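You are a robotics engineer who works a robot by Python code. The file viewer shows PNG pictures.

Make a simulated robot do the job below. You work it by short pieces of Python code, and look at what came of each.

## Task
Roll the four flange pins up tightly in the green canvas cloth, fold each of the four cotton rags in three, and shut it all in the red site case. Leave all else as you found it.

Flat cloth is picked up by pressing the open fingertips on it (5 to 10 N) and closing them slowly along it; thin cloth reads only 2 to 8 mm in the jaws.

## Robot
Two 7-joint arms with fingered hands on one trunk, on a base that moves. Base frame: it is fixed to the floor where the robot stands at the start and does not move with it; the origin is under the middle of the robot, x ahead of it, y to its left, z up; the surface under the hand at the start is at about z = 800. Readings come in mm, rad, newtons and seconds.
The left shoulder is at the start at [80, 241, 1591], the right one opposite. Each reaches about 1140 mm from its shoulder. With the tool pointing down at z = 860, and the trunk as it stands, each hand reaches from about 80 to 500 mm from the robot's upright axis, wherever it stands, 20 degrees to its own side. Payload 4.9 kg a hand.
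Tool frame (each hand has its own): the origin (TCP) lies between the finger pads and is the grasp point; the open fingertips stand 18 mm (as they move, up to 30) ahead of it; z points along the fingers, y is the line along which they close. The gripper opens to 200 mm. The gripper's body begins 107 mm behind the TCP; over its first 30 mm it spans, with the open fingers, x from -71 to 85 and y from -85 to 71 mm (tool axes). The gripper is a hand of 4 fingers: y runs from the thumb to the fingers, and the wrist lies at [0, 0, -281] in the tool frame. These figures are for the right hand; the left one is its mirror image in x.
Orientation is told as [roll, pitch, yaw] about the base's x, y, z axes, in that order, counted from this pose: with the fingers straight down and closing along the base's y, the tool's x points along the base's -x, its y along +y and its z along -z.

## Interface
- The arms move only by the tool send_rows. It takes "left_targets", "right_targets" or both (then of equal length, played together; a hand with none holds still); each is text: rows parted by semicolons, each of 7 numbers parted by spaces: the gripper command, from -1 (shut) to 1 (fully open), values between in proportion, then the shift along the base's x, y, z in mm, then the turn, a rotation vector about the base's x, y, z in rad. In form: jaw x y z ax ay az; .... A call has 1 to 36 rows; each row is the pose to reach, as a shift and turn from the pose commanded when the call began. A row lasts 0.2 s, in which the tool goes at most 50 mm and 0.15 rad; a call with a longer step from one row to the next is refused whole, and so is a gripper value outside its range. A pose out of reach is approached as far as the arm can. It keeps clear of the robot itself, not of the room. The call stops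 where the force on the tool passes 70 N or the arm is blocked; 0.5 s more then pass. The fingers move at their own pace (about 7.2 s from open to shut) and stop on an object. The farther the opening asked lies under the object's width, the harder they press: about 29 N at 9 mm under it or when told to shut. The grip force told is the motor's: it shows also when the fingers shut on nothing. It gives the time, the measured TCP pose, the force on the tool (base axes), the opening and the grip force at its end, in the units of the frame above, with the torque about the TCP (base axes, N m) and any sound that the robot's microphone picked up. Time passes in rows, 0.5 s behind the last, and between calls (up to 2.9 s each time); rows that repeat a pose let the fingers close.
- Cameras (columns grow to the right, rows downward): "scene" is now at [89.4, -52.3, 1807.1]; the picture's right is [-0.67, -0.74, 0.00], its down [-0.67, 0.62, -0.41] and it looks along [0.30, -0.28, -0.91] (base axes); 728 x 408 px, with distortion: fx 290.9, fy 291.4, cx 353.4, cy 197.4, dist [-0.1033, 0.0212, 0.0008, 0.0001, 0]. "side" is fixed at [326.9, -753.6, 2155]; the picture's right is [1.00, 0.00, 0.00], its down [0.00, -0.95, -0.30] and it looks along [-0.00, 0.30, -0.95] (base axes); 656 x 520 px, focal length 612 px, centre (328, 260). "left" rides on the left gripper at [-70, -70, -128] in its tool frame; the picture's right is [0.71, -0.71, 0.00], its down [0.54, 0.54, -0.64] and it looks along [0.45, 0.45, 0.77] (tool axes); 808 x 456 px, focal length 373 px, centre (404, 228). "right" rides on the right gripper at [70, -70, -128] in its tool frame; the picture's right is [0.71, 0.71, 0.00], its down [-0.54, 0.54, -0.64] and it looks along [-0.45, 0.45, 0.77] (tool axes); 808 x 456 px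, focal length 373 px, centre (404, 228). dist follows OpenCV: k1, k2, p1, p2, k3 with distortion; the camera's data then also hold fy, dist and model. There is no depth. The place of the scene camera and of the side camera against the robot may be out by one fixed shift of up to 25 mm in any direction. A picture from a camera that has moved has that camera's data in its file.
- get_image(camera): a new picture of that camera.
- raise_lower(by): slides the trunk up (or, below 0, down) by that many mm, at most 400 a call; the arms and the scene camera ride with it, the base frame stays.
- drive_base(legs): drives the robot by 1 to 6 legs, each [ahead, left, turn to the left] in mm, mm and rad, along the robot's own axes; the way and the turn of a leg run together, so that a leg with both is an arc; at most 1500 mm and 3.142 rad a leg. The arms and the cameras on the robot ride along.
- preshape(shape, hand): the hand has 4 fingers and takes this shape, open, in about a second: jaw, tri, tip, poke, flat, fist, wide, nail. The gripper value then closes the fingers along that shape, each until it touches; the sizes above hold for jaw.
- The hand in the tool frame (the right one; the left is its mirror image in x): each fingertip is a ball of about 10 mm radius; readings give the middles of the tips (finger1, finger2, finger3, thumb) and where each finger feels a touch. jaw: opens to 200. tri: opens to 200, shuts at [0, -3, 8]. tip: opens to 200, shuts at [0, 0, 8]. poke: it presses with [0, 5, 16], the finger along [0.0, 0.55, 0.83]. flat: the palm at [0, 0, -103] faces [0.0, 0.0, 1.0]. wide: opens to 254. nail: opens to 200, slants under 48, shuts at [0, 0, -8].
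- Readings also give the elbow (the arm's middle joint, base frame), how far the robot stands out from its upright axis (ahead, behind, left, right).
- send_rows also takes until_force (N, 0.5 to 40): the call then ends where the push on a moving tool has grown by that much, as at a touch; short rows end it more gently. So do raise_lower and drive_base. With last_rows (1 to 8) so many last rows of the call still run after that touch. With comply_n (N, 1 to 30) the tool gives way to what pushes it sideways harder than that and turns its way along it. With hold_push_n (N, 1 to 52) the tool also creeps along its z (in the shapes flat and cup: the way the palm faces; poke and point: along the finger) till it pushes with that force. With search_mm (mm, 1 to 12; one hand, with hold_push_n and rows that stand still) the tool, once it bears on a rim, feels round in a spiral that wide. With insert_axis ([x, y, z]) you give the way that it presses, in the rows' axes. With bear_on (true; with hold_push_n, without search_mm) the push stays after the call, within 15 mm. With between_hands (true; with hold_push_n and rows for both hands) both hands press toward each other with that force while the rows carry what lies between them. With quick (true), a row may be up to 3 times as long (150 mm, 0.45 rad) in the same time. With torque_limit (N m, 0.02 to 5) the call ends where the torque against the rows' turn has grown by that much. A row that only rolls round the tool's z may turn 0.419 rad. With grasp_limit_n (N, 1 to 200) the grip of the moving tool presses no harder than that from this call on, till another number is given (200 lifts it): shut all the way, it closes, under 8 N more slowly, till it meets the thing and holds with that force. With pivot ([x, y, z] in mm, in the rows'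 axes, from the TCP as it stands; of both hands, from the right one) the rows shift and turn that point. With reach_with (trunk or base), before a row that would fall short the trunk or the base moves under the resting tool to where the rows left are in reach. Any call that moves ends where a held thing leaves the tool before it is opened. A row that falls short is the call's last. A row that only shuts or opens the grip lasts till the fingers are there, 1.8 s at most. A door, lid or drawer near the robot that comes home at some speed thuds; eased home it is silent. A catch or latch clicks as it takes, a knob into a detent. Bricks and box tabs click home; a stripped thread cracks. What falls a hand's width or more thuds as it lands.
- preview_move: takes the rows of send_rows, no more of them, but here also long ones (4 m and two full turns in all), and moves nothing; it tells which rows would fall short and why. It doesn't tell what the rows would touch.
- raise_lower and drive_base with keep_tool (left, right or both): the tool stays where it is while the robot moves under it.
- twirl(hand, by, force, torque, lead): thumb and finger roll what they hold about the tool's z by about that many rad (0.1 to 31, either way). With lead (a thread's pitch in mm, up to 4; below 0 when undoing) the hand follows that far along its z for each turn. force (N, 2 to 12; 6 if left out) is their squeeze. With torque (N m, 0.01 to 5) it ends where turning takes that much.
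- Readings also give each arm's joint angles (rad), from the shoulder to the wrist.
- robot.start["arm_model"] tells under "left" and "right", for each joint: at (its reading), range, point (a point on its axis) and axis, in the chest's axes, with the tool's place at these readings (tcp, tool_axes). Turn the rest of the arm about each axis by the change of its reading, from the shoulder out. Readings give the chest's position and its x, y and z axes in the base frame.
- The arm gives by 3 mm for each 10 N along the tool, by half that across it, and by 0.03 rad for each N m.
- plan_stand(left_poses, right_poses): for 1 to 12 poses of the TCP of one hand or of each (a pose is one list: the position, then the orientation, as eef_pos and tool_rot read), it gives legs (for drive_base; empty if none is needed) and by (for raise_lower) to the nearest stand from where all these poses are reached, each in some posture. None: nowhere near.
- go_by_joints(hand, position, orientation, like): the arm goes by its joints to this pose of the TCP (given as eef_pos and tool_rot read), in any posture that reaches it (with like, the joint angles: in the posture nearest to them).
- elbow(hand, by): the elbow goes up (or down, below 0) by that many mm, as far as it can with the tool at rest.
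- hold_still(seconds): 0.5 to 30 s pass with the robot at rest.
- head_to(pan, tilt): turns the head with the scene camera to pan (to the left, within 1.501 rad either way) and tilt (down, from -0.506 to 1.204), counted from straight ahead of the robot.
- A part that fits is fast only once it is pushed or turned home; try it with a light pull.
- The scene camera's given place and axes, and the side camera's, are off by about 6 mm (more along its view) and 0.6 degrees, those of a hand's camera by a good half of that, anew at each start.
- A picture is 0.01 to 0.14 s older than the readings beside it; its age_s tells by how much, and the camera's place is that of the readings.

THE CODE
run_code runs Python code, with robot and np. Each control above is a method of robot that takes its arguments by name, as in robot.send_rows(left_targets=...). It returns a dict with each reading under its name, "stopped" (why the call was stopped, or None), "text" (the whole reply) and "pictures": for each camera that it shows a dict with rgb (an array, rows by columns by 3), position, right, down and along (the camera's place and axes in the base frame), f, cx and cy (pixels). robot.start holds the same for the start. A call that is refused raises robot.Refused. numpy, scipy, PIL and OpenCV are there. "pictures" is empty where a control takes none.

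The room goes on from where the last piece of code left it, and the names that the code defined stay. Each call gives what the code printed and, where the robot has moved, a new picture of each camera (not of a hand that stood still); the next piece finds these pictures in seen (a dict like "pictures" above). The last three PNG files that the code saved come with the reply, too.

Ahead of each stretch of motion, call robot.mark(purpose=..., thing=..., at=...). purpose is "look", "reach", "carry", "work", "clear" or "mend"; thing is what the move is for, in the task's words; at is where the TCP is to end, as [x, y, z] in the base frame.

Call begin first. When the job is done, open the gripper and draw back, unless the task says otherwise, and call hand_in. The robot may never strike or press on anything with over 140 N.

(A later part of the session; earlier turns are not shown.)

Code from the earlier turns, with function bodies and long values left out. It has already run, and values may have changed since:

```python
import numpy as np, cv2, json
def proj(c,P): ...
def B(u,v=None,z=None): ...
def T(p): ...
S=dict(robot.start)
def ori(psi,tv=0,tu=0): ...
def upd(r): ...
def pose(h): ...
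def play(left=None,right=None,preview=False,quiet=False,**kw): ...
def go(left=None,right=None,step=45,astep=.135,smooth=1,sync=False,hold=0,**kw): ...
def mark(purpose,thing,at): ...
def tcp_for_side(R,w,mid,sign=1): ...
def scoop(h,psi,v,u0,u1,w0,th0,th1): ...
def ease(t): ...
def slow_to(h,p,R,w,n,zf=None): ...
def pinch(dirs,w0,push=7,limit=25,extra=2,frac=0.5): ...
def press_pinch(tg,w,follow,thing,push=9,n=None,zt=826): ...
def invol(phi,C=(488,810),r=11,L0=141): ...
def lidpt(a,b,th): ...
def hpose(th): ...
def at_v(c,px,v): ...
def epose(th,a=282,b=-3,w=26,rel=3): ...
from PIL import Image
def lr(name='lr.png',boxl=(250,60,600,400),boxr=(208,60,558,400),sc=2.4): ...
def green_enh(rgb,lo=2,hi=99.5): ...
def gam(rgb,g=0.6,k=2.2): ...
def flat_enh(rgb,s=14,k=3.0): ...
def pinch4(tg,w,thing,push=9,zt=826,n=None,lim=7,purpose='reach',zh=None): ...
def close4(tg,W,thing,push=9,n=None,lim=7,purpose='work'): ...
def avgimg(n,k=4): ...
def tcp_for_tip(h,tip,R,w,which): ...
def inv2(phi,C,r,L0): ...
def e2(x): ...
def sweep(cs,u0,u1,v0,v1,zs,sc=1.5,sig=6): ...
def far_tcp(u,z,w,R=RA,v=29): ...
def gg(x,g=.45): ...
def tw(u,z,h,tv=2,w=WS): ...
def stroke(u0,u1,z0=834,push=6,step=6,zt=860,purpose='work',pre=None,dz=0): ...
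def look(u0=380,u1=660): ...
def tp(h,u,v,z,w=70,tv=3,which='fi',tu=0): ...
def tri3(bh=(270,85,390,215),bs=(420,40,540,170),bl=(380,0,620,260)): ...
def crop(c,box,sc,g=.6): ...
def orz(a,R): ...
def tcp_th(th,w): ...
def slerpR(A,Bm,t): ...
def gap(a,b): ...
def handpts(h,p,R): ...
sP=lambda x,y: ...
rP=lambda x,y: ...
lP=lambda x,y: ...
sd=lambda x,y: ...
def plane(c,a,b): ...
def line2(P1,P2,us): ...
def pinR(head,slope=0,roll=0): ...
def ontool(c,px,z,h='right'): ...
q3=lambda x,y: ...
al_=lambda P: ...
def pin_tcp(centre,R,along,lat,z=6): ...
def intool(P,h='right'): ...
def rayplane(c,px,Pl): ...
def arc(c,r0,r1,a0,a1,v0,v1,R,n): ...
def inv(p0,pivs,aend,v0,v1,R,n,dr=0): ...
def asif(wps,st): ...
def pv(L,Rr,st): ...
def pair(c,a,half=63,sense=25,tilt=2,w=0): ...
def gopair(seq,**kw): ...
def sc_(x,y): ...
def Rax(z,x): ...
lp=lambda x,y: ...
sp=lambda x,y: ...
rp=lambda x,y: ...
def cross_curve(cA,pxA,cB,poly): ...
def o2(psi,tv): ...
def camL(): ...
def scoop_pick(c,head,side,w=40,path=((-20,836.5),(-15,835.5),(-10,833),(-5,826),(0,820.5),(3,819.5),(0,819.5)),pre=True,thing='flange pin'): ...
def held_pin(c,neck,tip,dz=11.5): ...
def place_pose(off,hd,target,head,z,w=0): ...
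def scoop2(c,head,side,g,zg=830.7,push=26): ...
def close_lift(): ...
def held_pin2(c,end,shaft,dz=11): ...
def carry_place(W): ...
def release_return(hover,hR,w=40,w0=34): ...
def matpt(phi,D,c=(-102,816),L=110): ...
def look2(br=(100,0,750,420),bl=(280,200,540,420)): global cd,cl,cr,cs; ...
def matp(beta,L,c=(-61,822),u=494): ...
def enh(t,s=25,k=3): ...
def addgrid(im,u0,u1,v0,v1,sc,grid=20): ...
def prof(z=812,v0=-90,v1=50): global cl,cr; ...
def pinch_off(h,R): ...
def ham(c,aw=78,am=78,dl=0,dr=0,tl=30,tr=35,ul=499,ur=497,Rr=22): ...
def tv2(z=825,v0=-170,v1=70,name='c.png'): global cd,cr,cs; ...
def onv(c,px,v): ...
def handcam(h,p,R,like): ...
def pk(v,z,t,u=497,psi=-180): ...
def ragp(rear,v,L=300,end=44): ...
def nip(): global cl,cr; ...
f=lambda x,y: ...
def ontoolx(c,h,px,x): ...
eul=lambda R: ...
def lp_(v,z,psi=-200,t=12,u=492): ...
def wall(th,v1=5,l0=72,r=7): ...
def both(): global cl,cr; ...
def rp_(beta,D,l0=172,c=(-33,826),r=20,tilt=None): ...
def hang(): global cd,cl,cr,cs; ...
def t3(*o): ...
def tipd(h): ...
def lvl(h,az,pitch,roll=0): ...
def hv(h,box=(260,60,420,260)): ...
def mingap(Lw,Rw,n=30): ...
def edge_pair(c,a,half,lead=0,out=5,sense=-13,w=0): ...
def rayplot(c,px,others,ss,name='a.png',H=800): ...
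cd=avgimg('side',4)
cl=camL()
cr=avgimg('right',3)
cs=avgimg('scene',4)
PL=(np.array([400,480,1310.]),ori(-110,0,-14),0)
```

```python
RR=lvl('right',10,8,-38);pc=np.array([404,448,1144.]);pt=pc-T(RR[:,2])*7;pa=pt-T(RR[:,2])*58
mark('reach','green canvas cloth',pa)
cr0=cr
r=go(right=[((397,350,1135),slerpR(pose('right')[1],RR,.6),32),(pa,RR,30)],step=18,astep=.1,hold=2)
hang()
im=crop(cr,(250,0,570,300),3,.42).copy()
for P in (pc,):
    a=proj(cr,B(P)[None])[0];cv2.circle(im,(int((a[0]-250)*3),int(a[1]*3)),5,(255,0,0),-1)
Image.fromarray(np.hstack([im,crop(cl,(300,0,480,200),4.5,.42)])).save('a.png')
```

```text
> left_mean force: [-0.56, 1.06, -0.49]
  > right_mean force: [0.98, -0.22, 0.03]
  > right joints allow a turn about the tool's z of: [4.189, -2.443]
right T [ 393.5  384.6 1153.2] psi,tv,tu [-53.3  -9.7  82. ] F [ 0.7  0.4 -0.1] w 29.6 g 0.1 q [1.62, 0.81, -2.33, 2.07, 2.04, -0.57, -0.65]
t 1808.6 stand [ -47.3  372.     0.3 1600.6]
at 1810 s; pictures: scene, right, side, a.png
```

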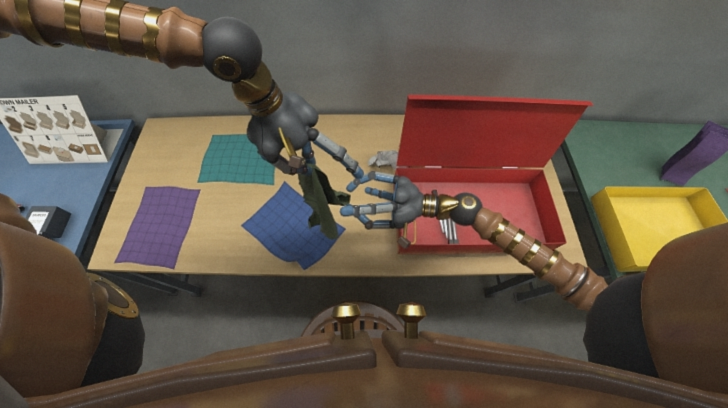

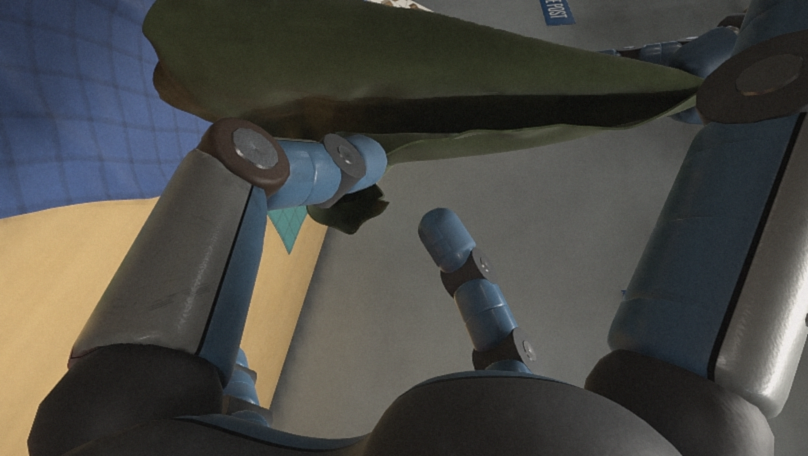

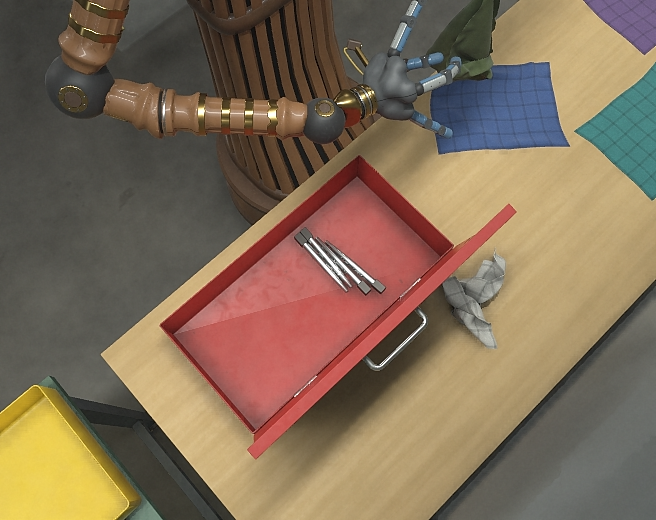

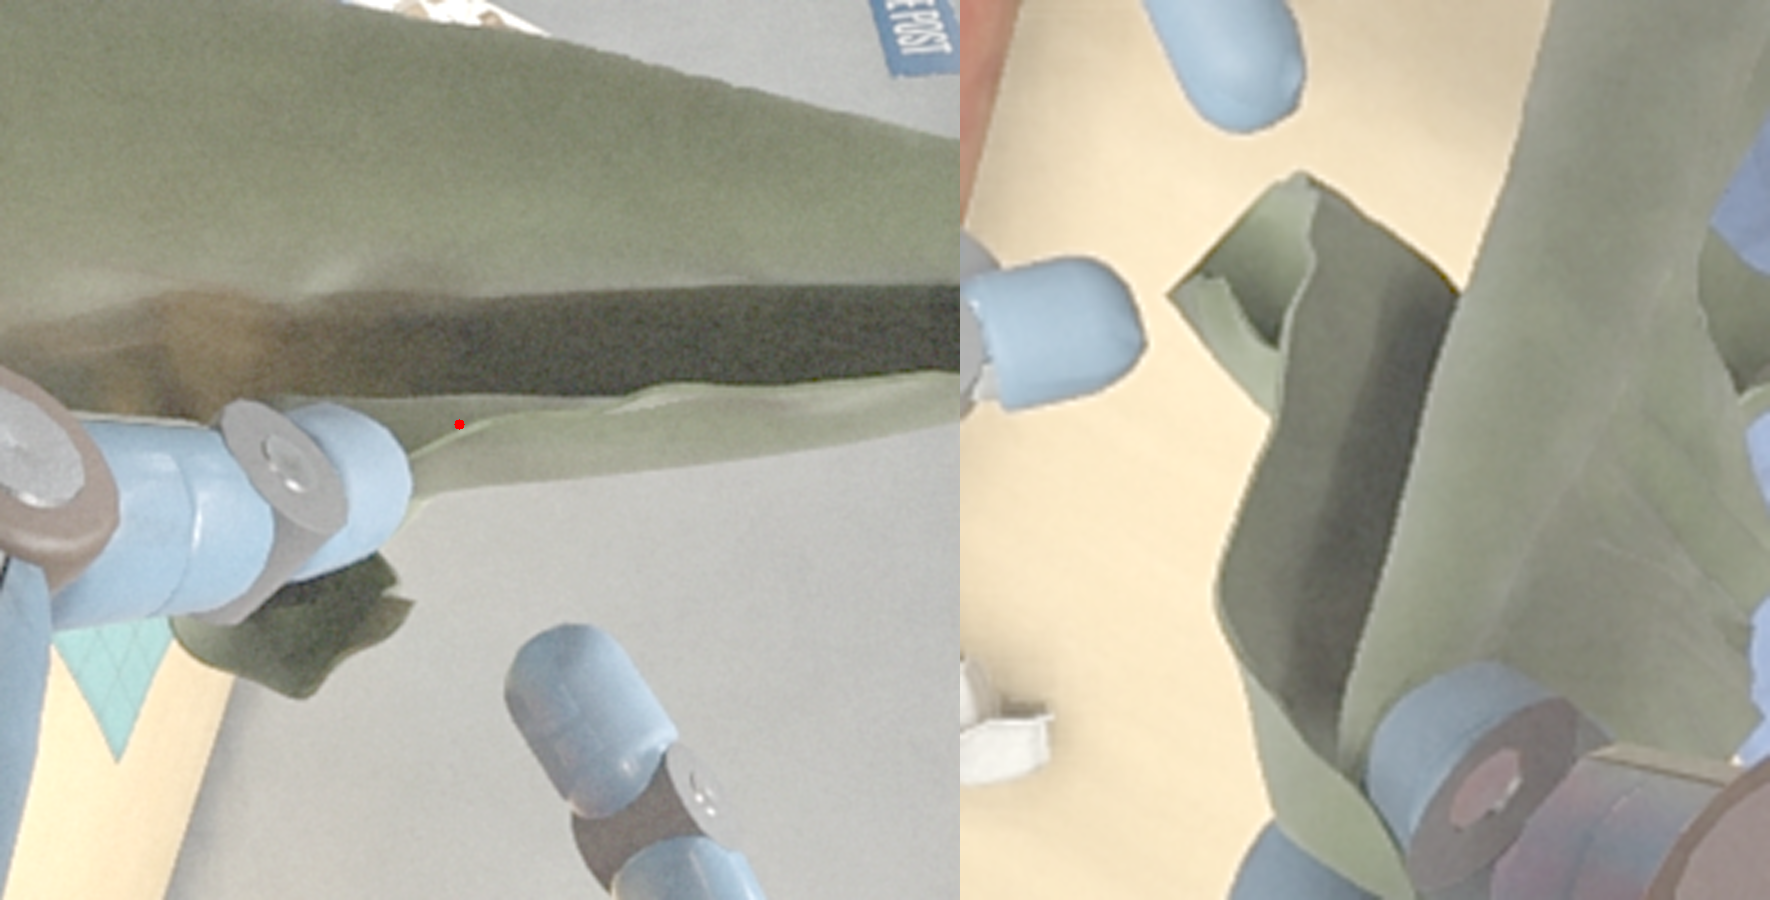

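```python
pt2=pt+np.array([3,0,0.])
mark('reach','green canvas cloth',pt2)
r=go(right=[(pt2,RR,30)],step=10,quiet=True)
hang()
Image.fromarray(np.hstack([crop(cr,(250,30,570,330),3,.42),crop(cl,(300,0,480,200),4.5,.42)])).save('a.png')
```

```text
at 1815 s; pictures: scene, right, side, a.png
```

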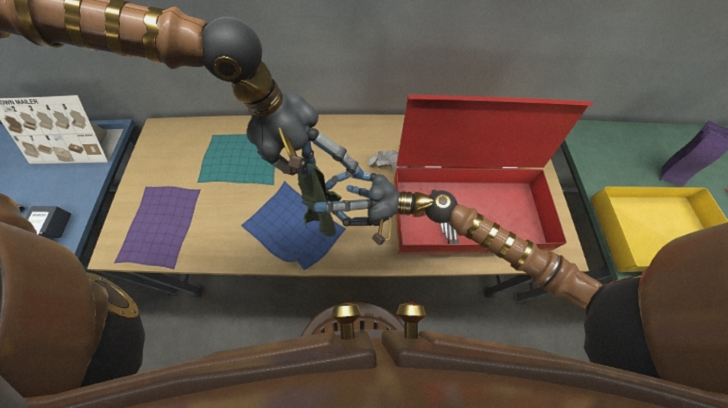

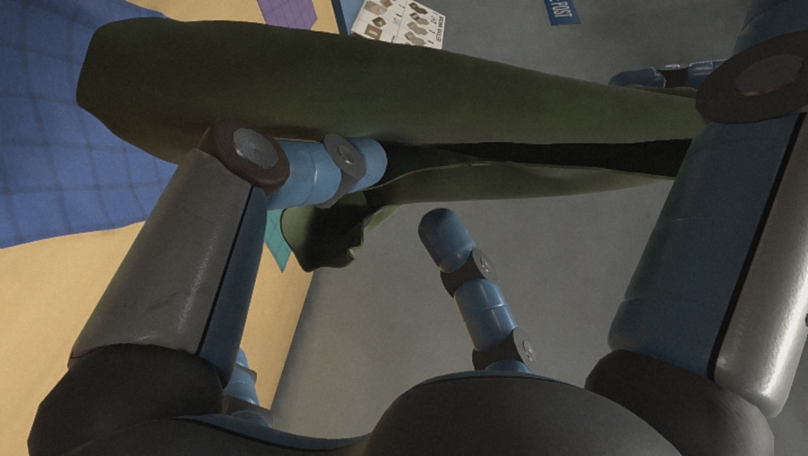

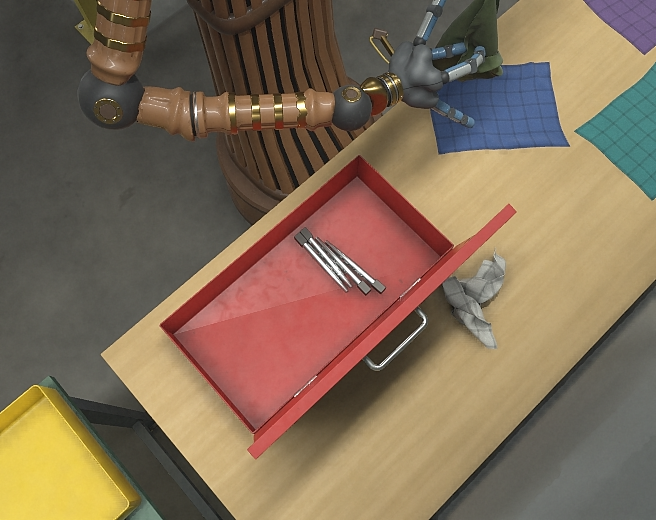

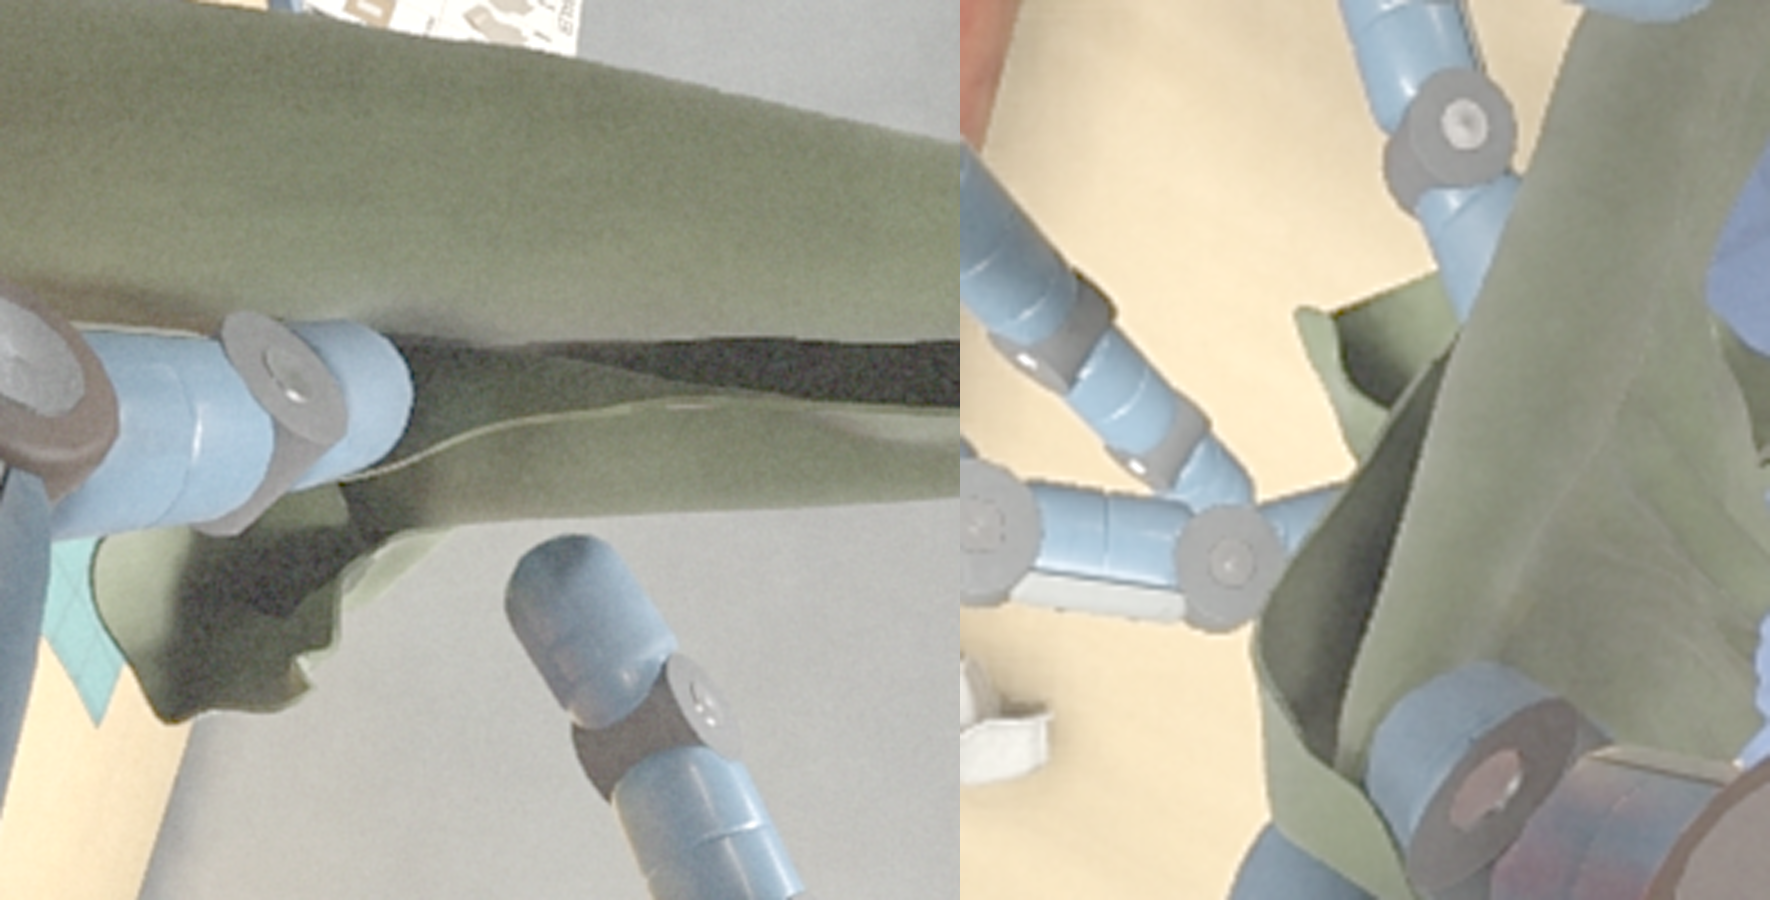

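```python
pt3=pt2+np.array([-13,0,3.])
mark('reach','green canvas cloth',pt3)
r=go(right=[(pt3,RR,30)],step=5,quiet=True,hold=3)
hang()
Image.fromarray(np.hstack([crop(cr,(250,30,570,330),3,.42),crop(cl,(300,0,480,200),4.5,.42)])).save('a.png')
```

```text
at 1819 s; pictures: scene, right, side, a.png
```

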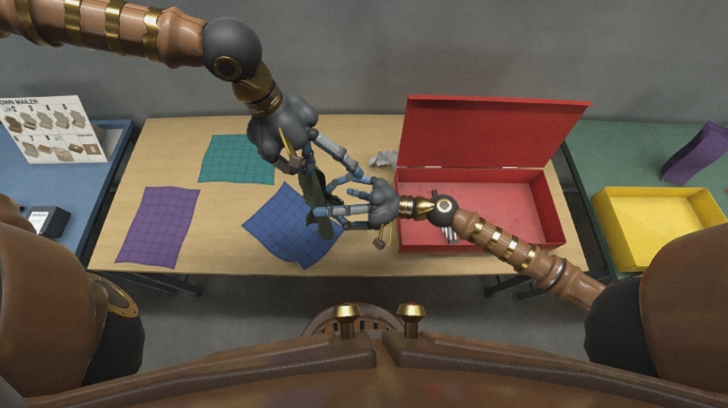

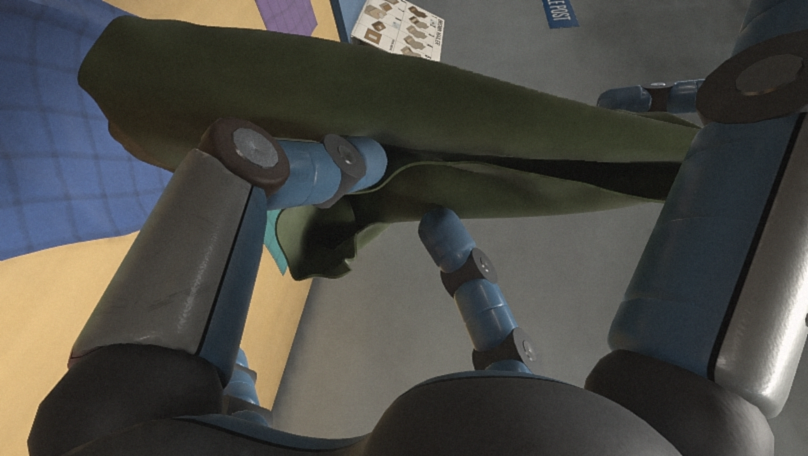

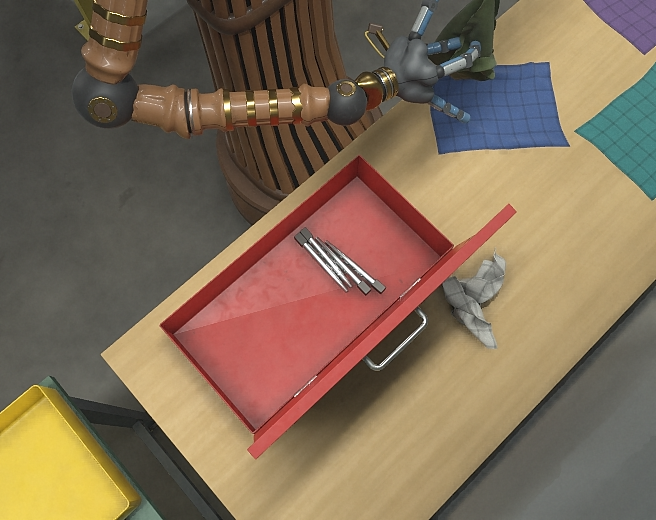

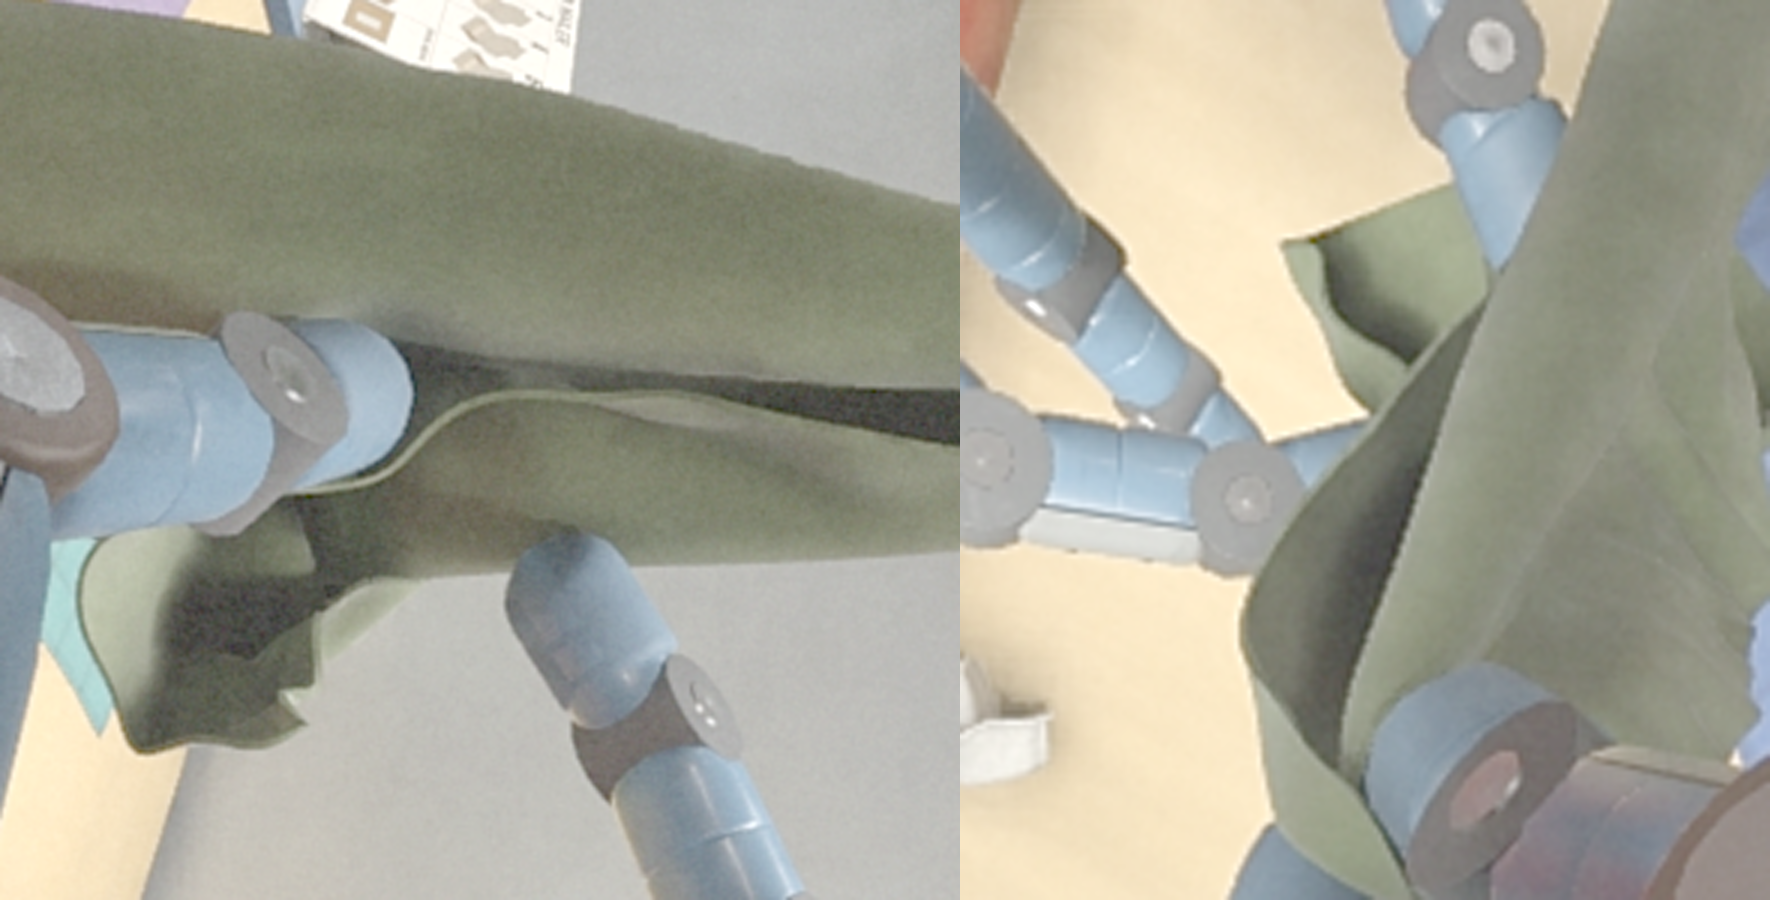

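```python
pt4=pt3+T(RR[:,2])*8-T(RR[:,1])*10
mark('work','green canvas cloth',pt4)
r=play(right=[(pt3+(pt4-pt3)*k/5,RR,0) for k in range(1,6)]+[(pt4,RR,0)]*2,grasp_limit_n=14)
print(tipd('right'),S['right_fingertips'])
hang()
Image.fromarray(np.hstack([crop(cr,(250,30,570,330),3,.42),crop(cl,(300,0,480,200),4.5,.42)])).save('a.png')
```

```text
> left_mean force: [-0.35, 0.91, -0.58]
  > right_mean force: [0.08, -0.29, -0.26]
  > right joints allow a turn about the tool's z of: [4.363, -2.443]
right T [ 386.3  449.2 1140.5] psi,tv,tu [-53.4  -9.6  81.5] F [ 0.5  0.1 -0.3] w 0.0 g 13.9 q [1.48, 0.76, -2.35, 2.05, 1.93, -0.43, -0.56]
t 1821.1 stand [ -47.3  372.     0.3 1600.5]
18.2 [[141.6, -0.2, -8.4], [1.0, 13.1, 12.0], [-142.1, 0.6, -10.2], [0.1, -4.9, 9.5]]
at 1823 s; pictures: scene, right, side, a.png
```

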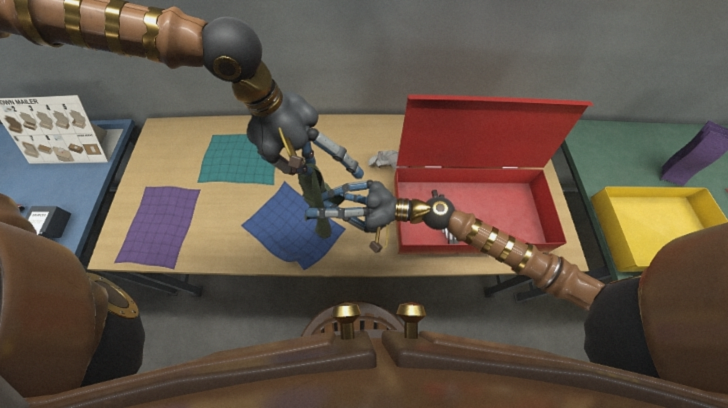

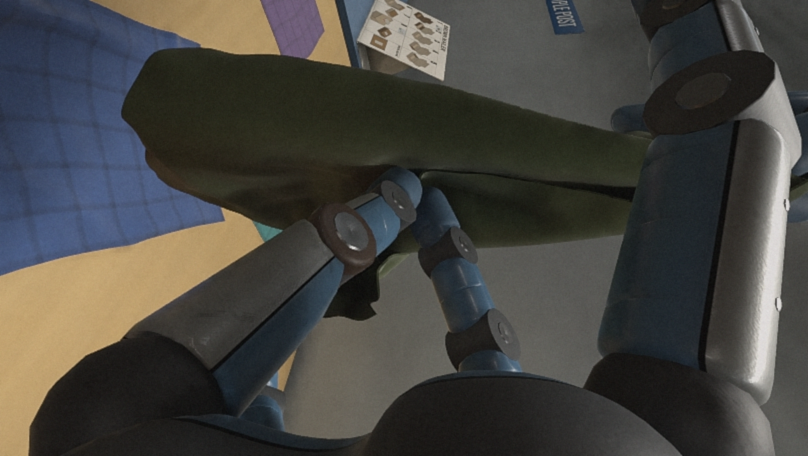

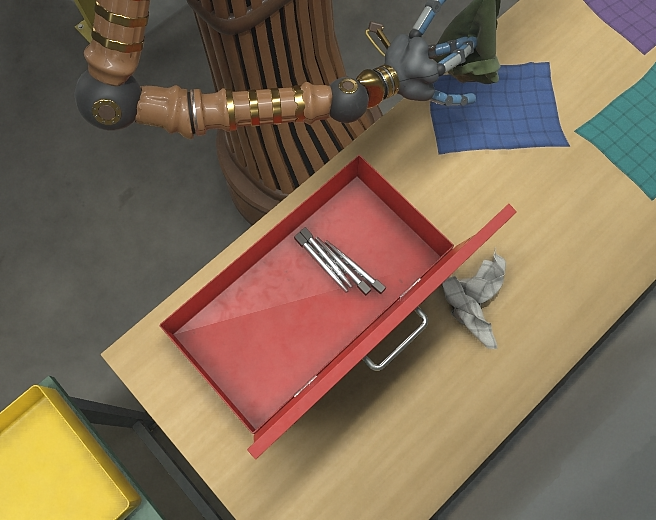

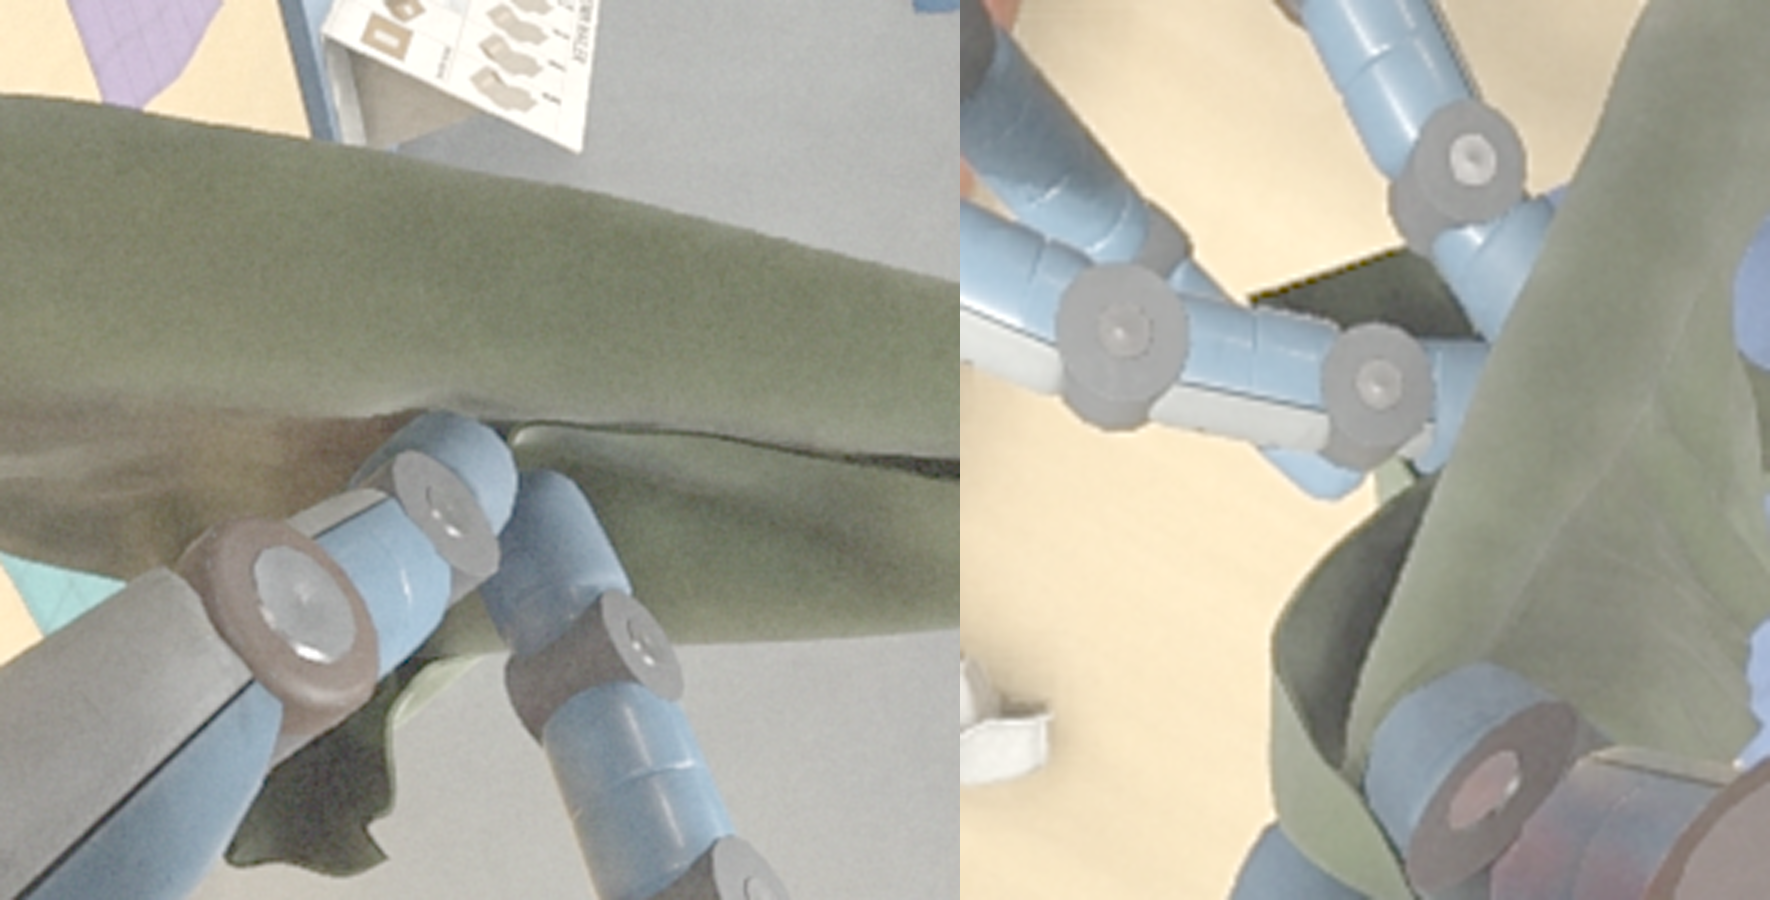

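```python
pt5=np.array([395,400,1158.])
mark('mend','green canvas cloth',pt5)
r=go(right=[(pt4,RR,0),(pt5,lvl('right',8,14,-32),0)],step=8,grasp_limit_n=14)
print(tipd('right'),S['right_fingertips'])
hang()
Image.fromarray(np.hstack([crop(cr,(250,30,570,330),3,.42),crop(cl,(300,0,480,200),4.5,.42)])).save('a.png')
```

```text
> right joints allow a turn about the tool's z of: [4.014, -2.793]
right T [ 395.   399.6 1158.2] psi,tv,tu [-59.6  -7.8  76.2] F [0.7 1.4 0.2] w 0.0 g 14.0 q [1.42, 0.93, -2.28, 2.13, 1.92, -0.42, -0.34]
t 1825.6 stand [ -47.3  372.     0.3 1600.5]
15.8 [[115.1, 0.1, 7.0], [0.9, 12.8, 12.6], [-115.9, 0.7, 5.8], [0.3, -2.7, 9.8]]
at 1827 s; pictures: scene, right, side, a.png
```

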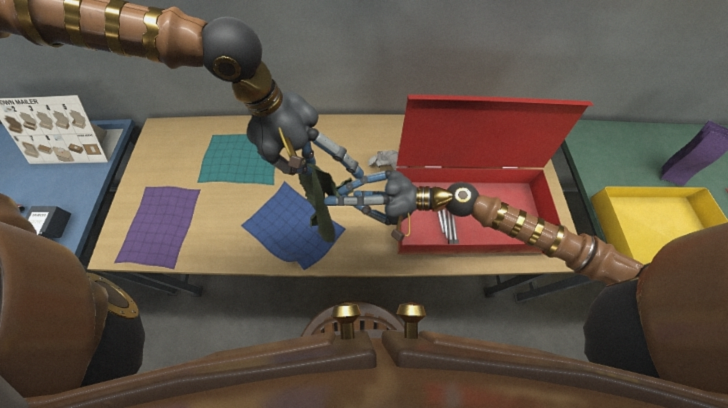

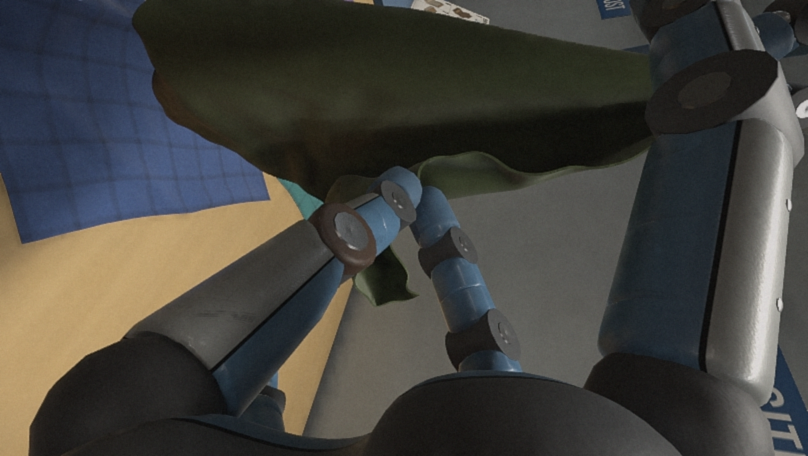

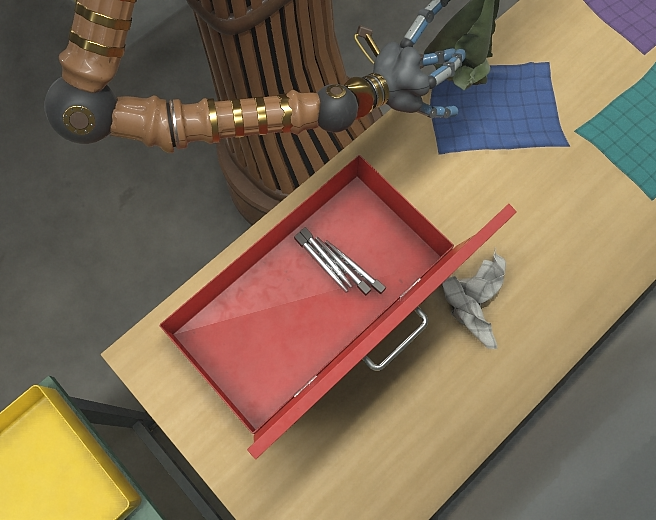

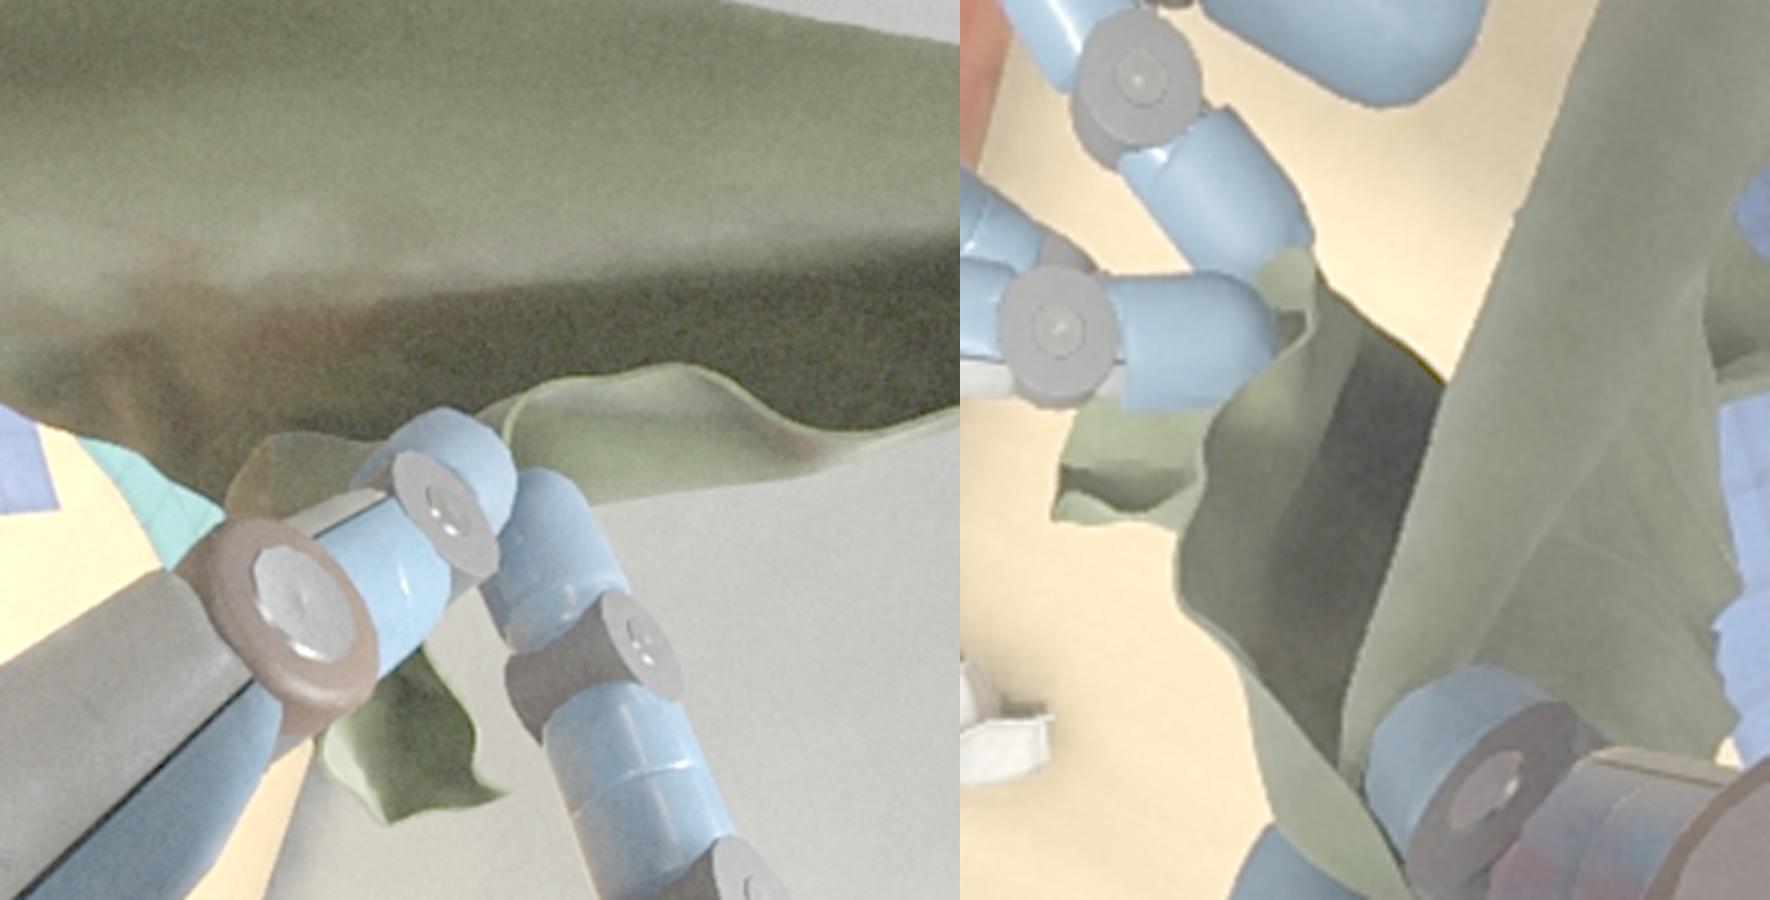

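```python
for h in('left','right'):print(h,T(pose(h)[0]).round(),S[h+'_fingertips'])
def ep2(c,a,half,lead=0,out=14,sense=-20):
    return edge_pair(c,a,half,lead,out,sense)
PE=ep2((470,520,1170),0,83)
Lw=[((415,505,1290),ori(-110,0,-14),0),((445,565,1230),ori(-110,0,-14),0),PE[0]]
Rw=[((408,395,1165),lvl('right',4,26,-20),0),((440,410,1170),slerpR(lvl('right',4,26,-20),PE[1][1],.55),0),PE[1]]
print(mingap(Lw,Rw))
go(left=Lw,right=Rw,sync=True,preview=True)
```

```text
left [ 400.  480. 1310.] [[-114.9, 0.5, 6.3], [0.1, 5.5, 11.0], [116.6, -0.7, 6.7], [0.4, -11.9, 12.2]]
right [ 395.  400. 1158.] [[115.1, 0.1, 7.0], [0.9, 12.8, 12.6], [-115.9, 0.7, 5.8], [0.3, -2.7, 9.8]]
[(72, 155), (66, 154), (58, 153), (50, 152), (43, 152), (36, 151), (29, 151), (24, 150), (19, 150), (15, 149), (14, 149), (14, 149), (15, 149), (18, 150), (21, 151), (24, 152), (27, 153), (31, 155), (34, 156), (37, 157), (40, 157), (43, 157), (46, 158), (49, 158), (52, 159), (53, 161), (53, 162), (52, 164), (52, 165), (52, 166)]
every row is in reach
left fingertips at the last pose, as now bent (base frame): [[661.0, 25.0, 1201.0], [765.0, 62.0, 1171.0], [868.0, 112.0, 1149.0], [758.0, 78.0, 1169.0]]
right fingertips at the last pose, as now bent (base frame): [[742.0, 4.0, 1201.0], [645.0, -50.0, 1168.0], [533.0, -83.0, 1149.0], [637.0, -36.0, 1172.0]]
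at 1831 s; pictures: scene, side
```

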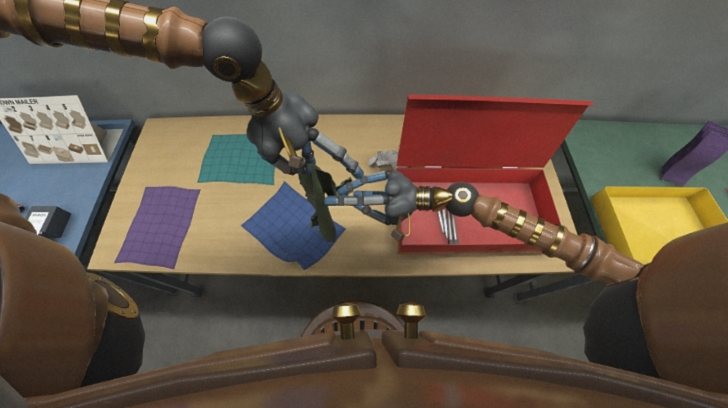

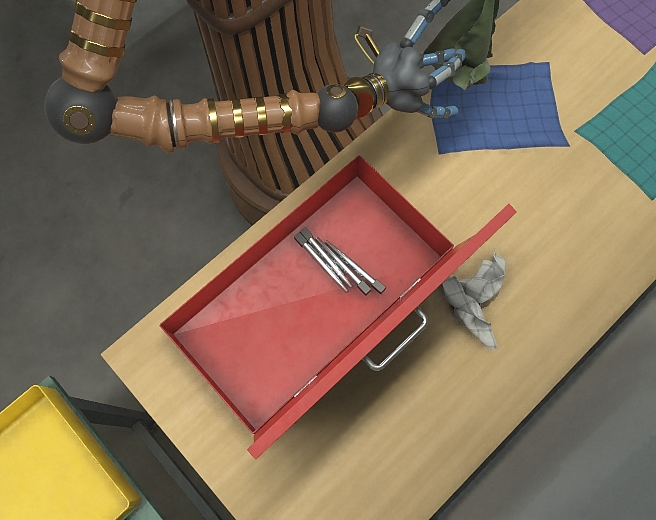

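```python
def lowest(h,wp):
    t=np.array(S[h+'_fingertips'],float);return [round(float(wp[0][2]+T(wp[1]@x)[2])) for x in t]
for sense,out,lead in [(20,10,0),(22,5,12),(26,3,10),(22,4,18)]:
    P=edge_pair((352,656,828),0,83,lead,out,sense);print(sense,out,lead,int(gap(*P)),lowest('left',P[0]),lowest('right',P[1]))
PE=edge_pair((480,540,1150),0,83,0,10,21)
Lw=[((410,495,1305),ori(-88,0,-16),0),((445,560,1230),ori(-70,0,-14),0),PE[0]]
Rw=[((400,398,1165),lvl('right',6,20,-30),0),((440,408,1165),slerpR(lvl('right',6,20,-30),PE[1][1],.5),0),PE[1]]
print(mingap(Lw,Rw))
lay=[edge_pair((560,640,1040),0,83,0,8,21),edge_pair((555,656,1000),0,83,4,7,21),edge_pair((450,656,905),0,83,10,5,22),edge_pair((352,656,828),0,83,12,5,22)]
go(left=Lw+[l[0] for l in lay],right=Rw+[l[1] for l in lay],sync=True,preview=True)
```

```text
20 10 0 54 [852, 828, 814, 828] [851, 827, 814, 829]
22 5 12 47 [852, 830, 815, 826] [831, 828, 832, 828]
26 3 10 44 [848, 830, 819, 826] [828, 828, 836, 828]
22 4 18 46 [855, 831, 812, 825] [825, 829, 838, 827]
[(74, 155), (75, 155), (77, 154), (79, 154), (79, 154), (79, 154), (78, 154), (78, 153), (76, 152), (74, 150), (72, 148), (70, 147), (68, 146), (66, 146), (65, 146), (65, 147), (64, 148), (64, 150), (61, 151), (58, 152), (55, 152), (53, 153), (52, 154), (51, 155), (50, 157), (51, 159), (52, 161), (53, 163), (54, 165), (54, 166)]
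every row is in reach
left fingertips at the last pose, as now bent (base frame): [[735.0, 146.0, 852.0], [788.0, 246.0, 830.0], [831.0, 353.0, 815.0], [772.0, 253.0, 826.0]]
right fingertips at the last pose, as now bent (base frame): [[704.0, 243.0, 832.0], [667.0, 133.0, 828.0], [604.0, 34.0, 832.0], [652.0, 139.0, 827.0]]
at 1831 s; pictures: scene, side
```

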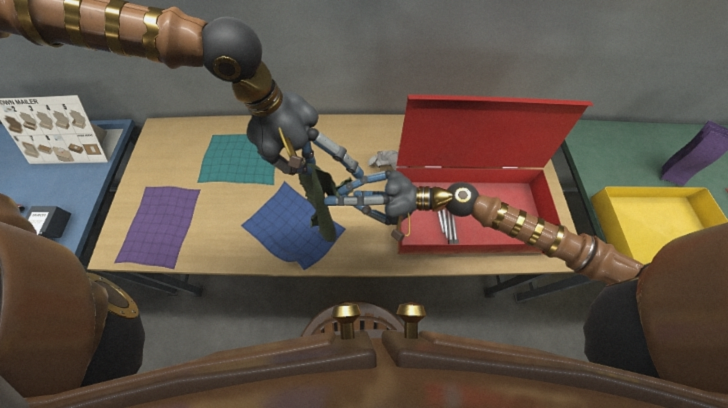

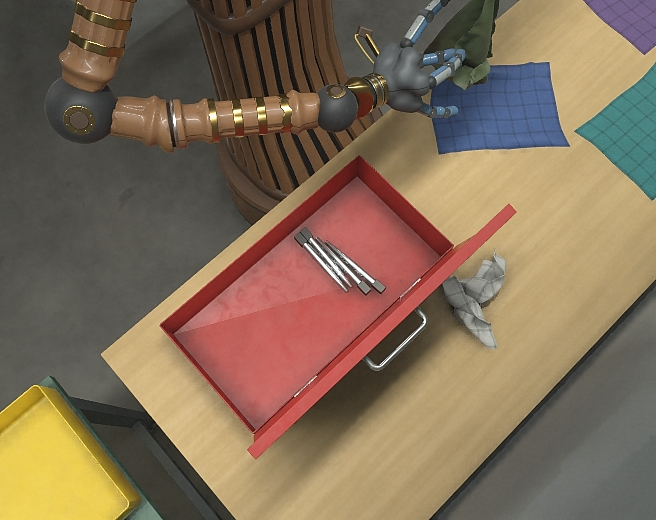

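```python
PE=edge_pair((500,560,1130),0,81,0,10,21)
Lw=[((410,495,1305),ori(-88,0,-16),0),((450,568,1220),ori(-70,0,-14),0),PE[0]]
Rw=[((400,398,1165),lvl('right',6,20,-30),0),((445,416,1155),slerpR(lvl('right',6,20,-30),PE[1][1],.5),0),PE[1]]
mark('carry','green canvas cloth',PE[1][0])
r=go(left=Lw,right=Rw,sync=True,step=14,astep=.07,hold=3)
print(tipd('left'),tipd('right'))
hang()
Image.fromarray(np.hstack([crop(cd,(450,0,620,160),5,.45),crop(cs,(210,120,380,280),5,.45)])).save('b.png')
```

```text
> left_mean force: [-1.61, 2.3, -0.4]
  > right_mean force: [-0.55, 0.41, -0.88]
  > left joints allow a turn about the tool's z of: [4.363, -1.571]
  > right joints allow a turn about the tool's z of: [2.269, -4.189]
left T [ 503.8  644.1 1142. ] psi,tv,tu [-68.8  -0.2  -9.6] F [-2.1  0.8 -0.1] w 0.0 g 15.4 q [1.02, 1.7, -2.11, 2.09, 1.5, -0.89, 1.38]
right T [ 495.8  475.4 1140.6] psi,tv,tu [-68.9   0.2   9.7] F [-0.3  0.7 -1.7] w 0.0 g 14.3 q [0.35, 1.4, -1.85, 1.89, 1.31, -1.19, 1.23]
t 1837.1 stand [ -47.3  372.     0.3 1601. ]
18.5 15.5
at 1839 s; pictures: scene, right, left, side, b.png
```

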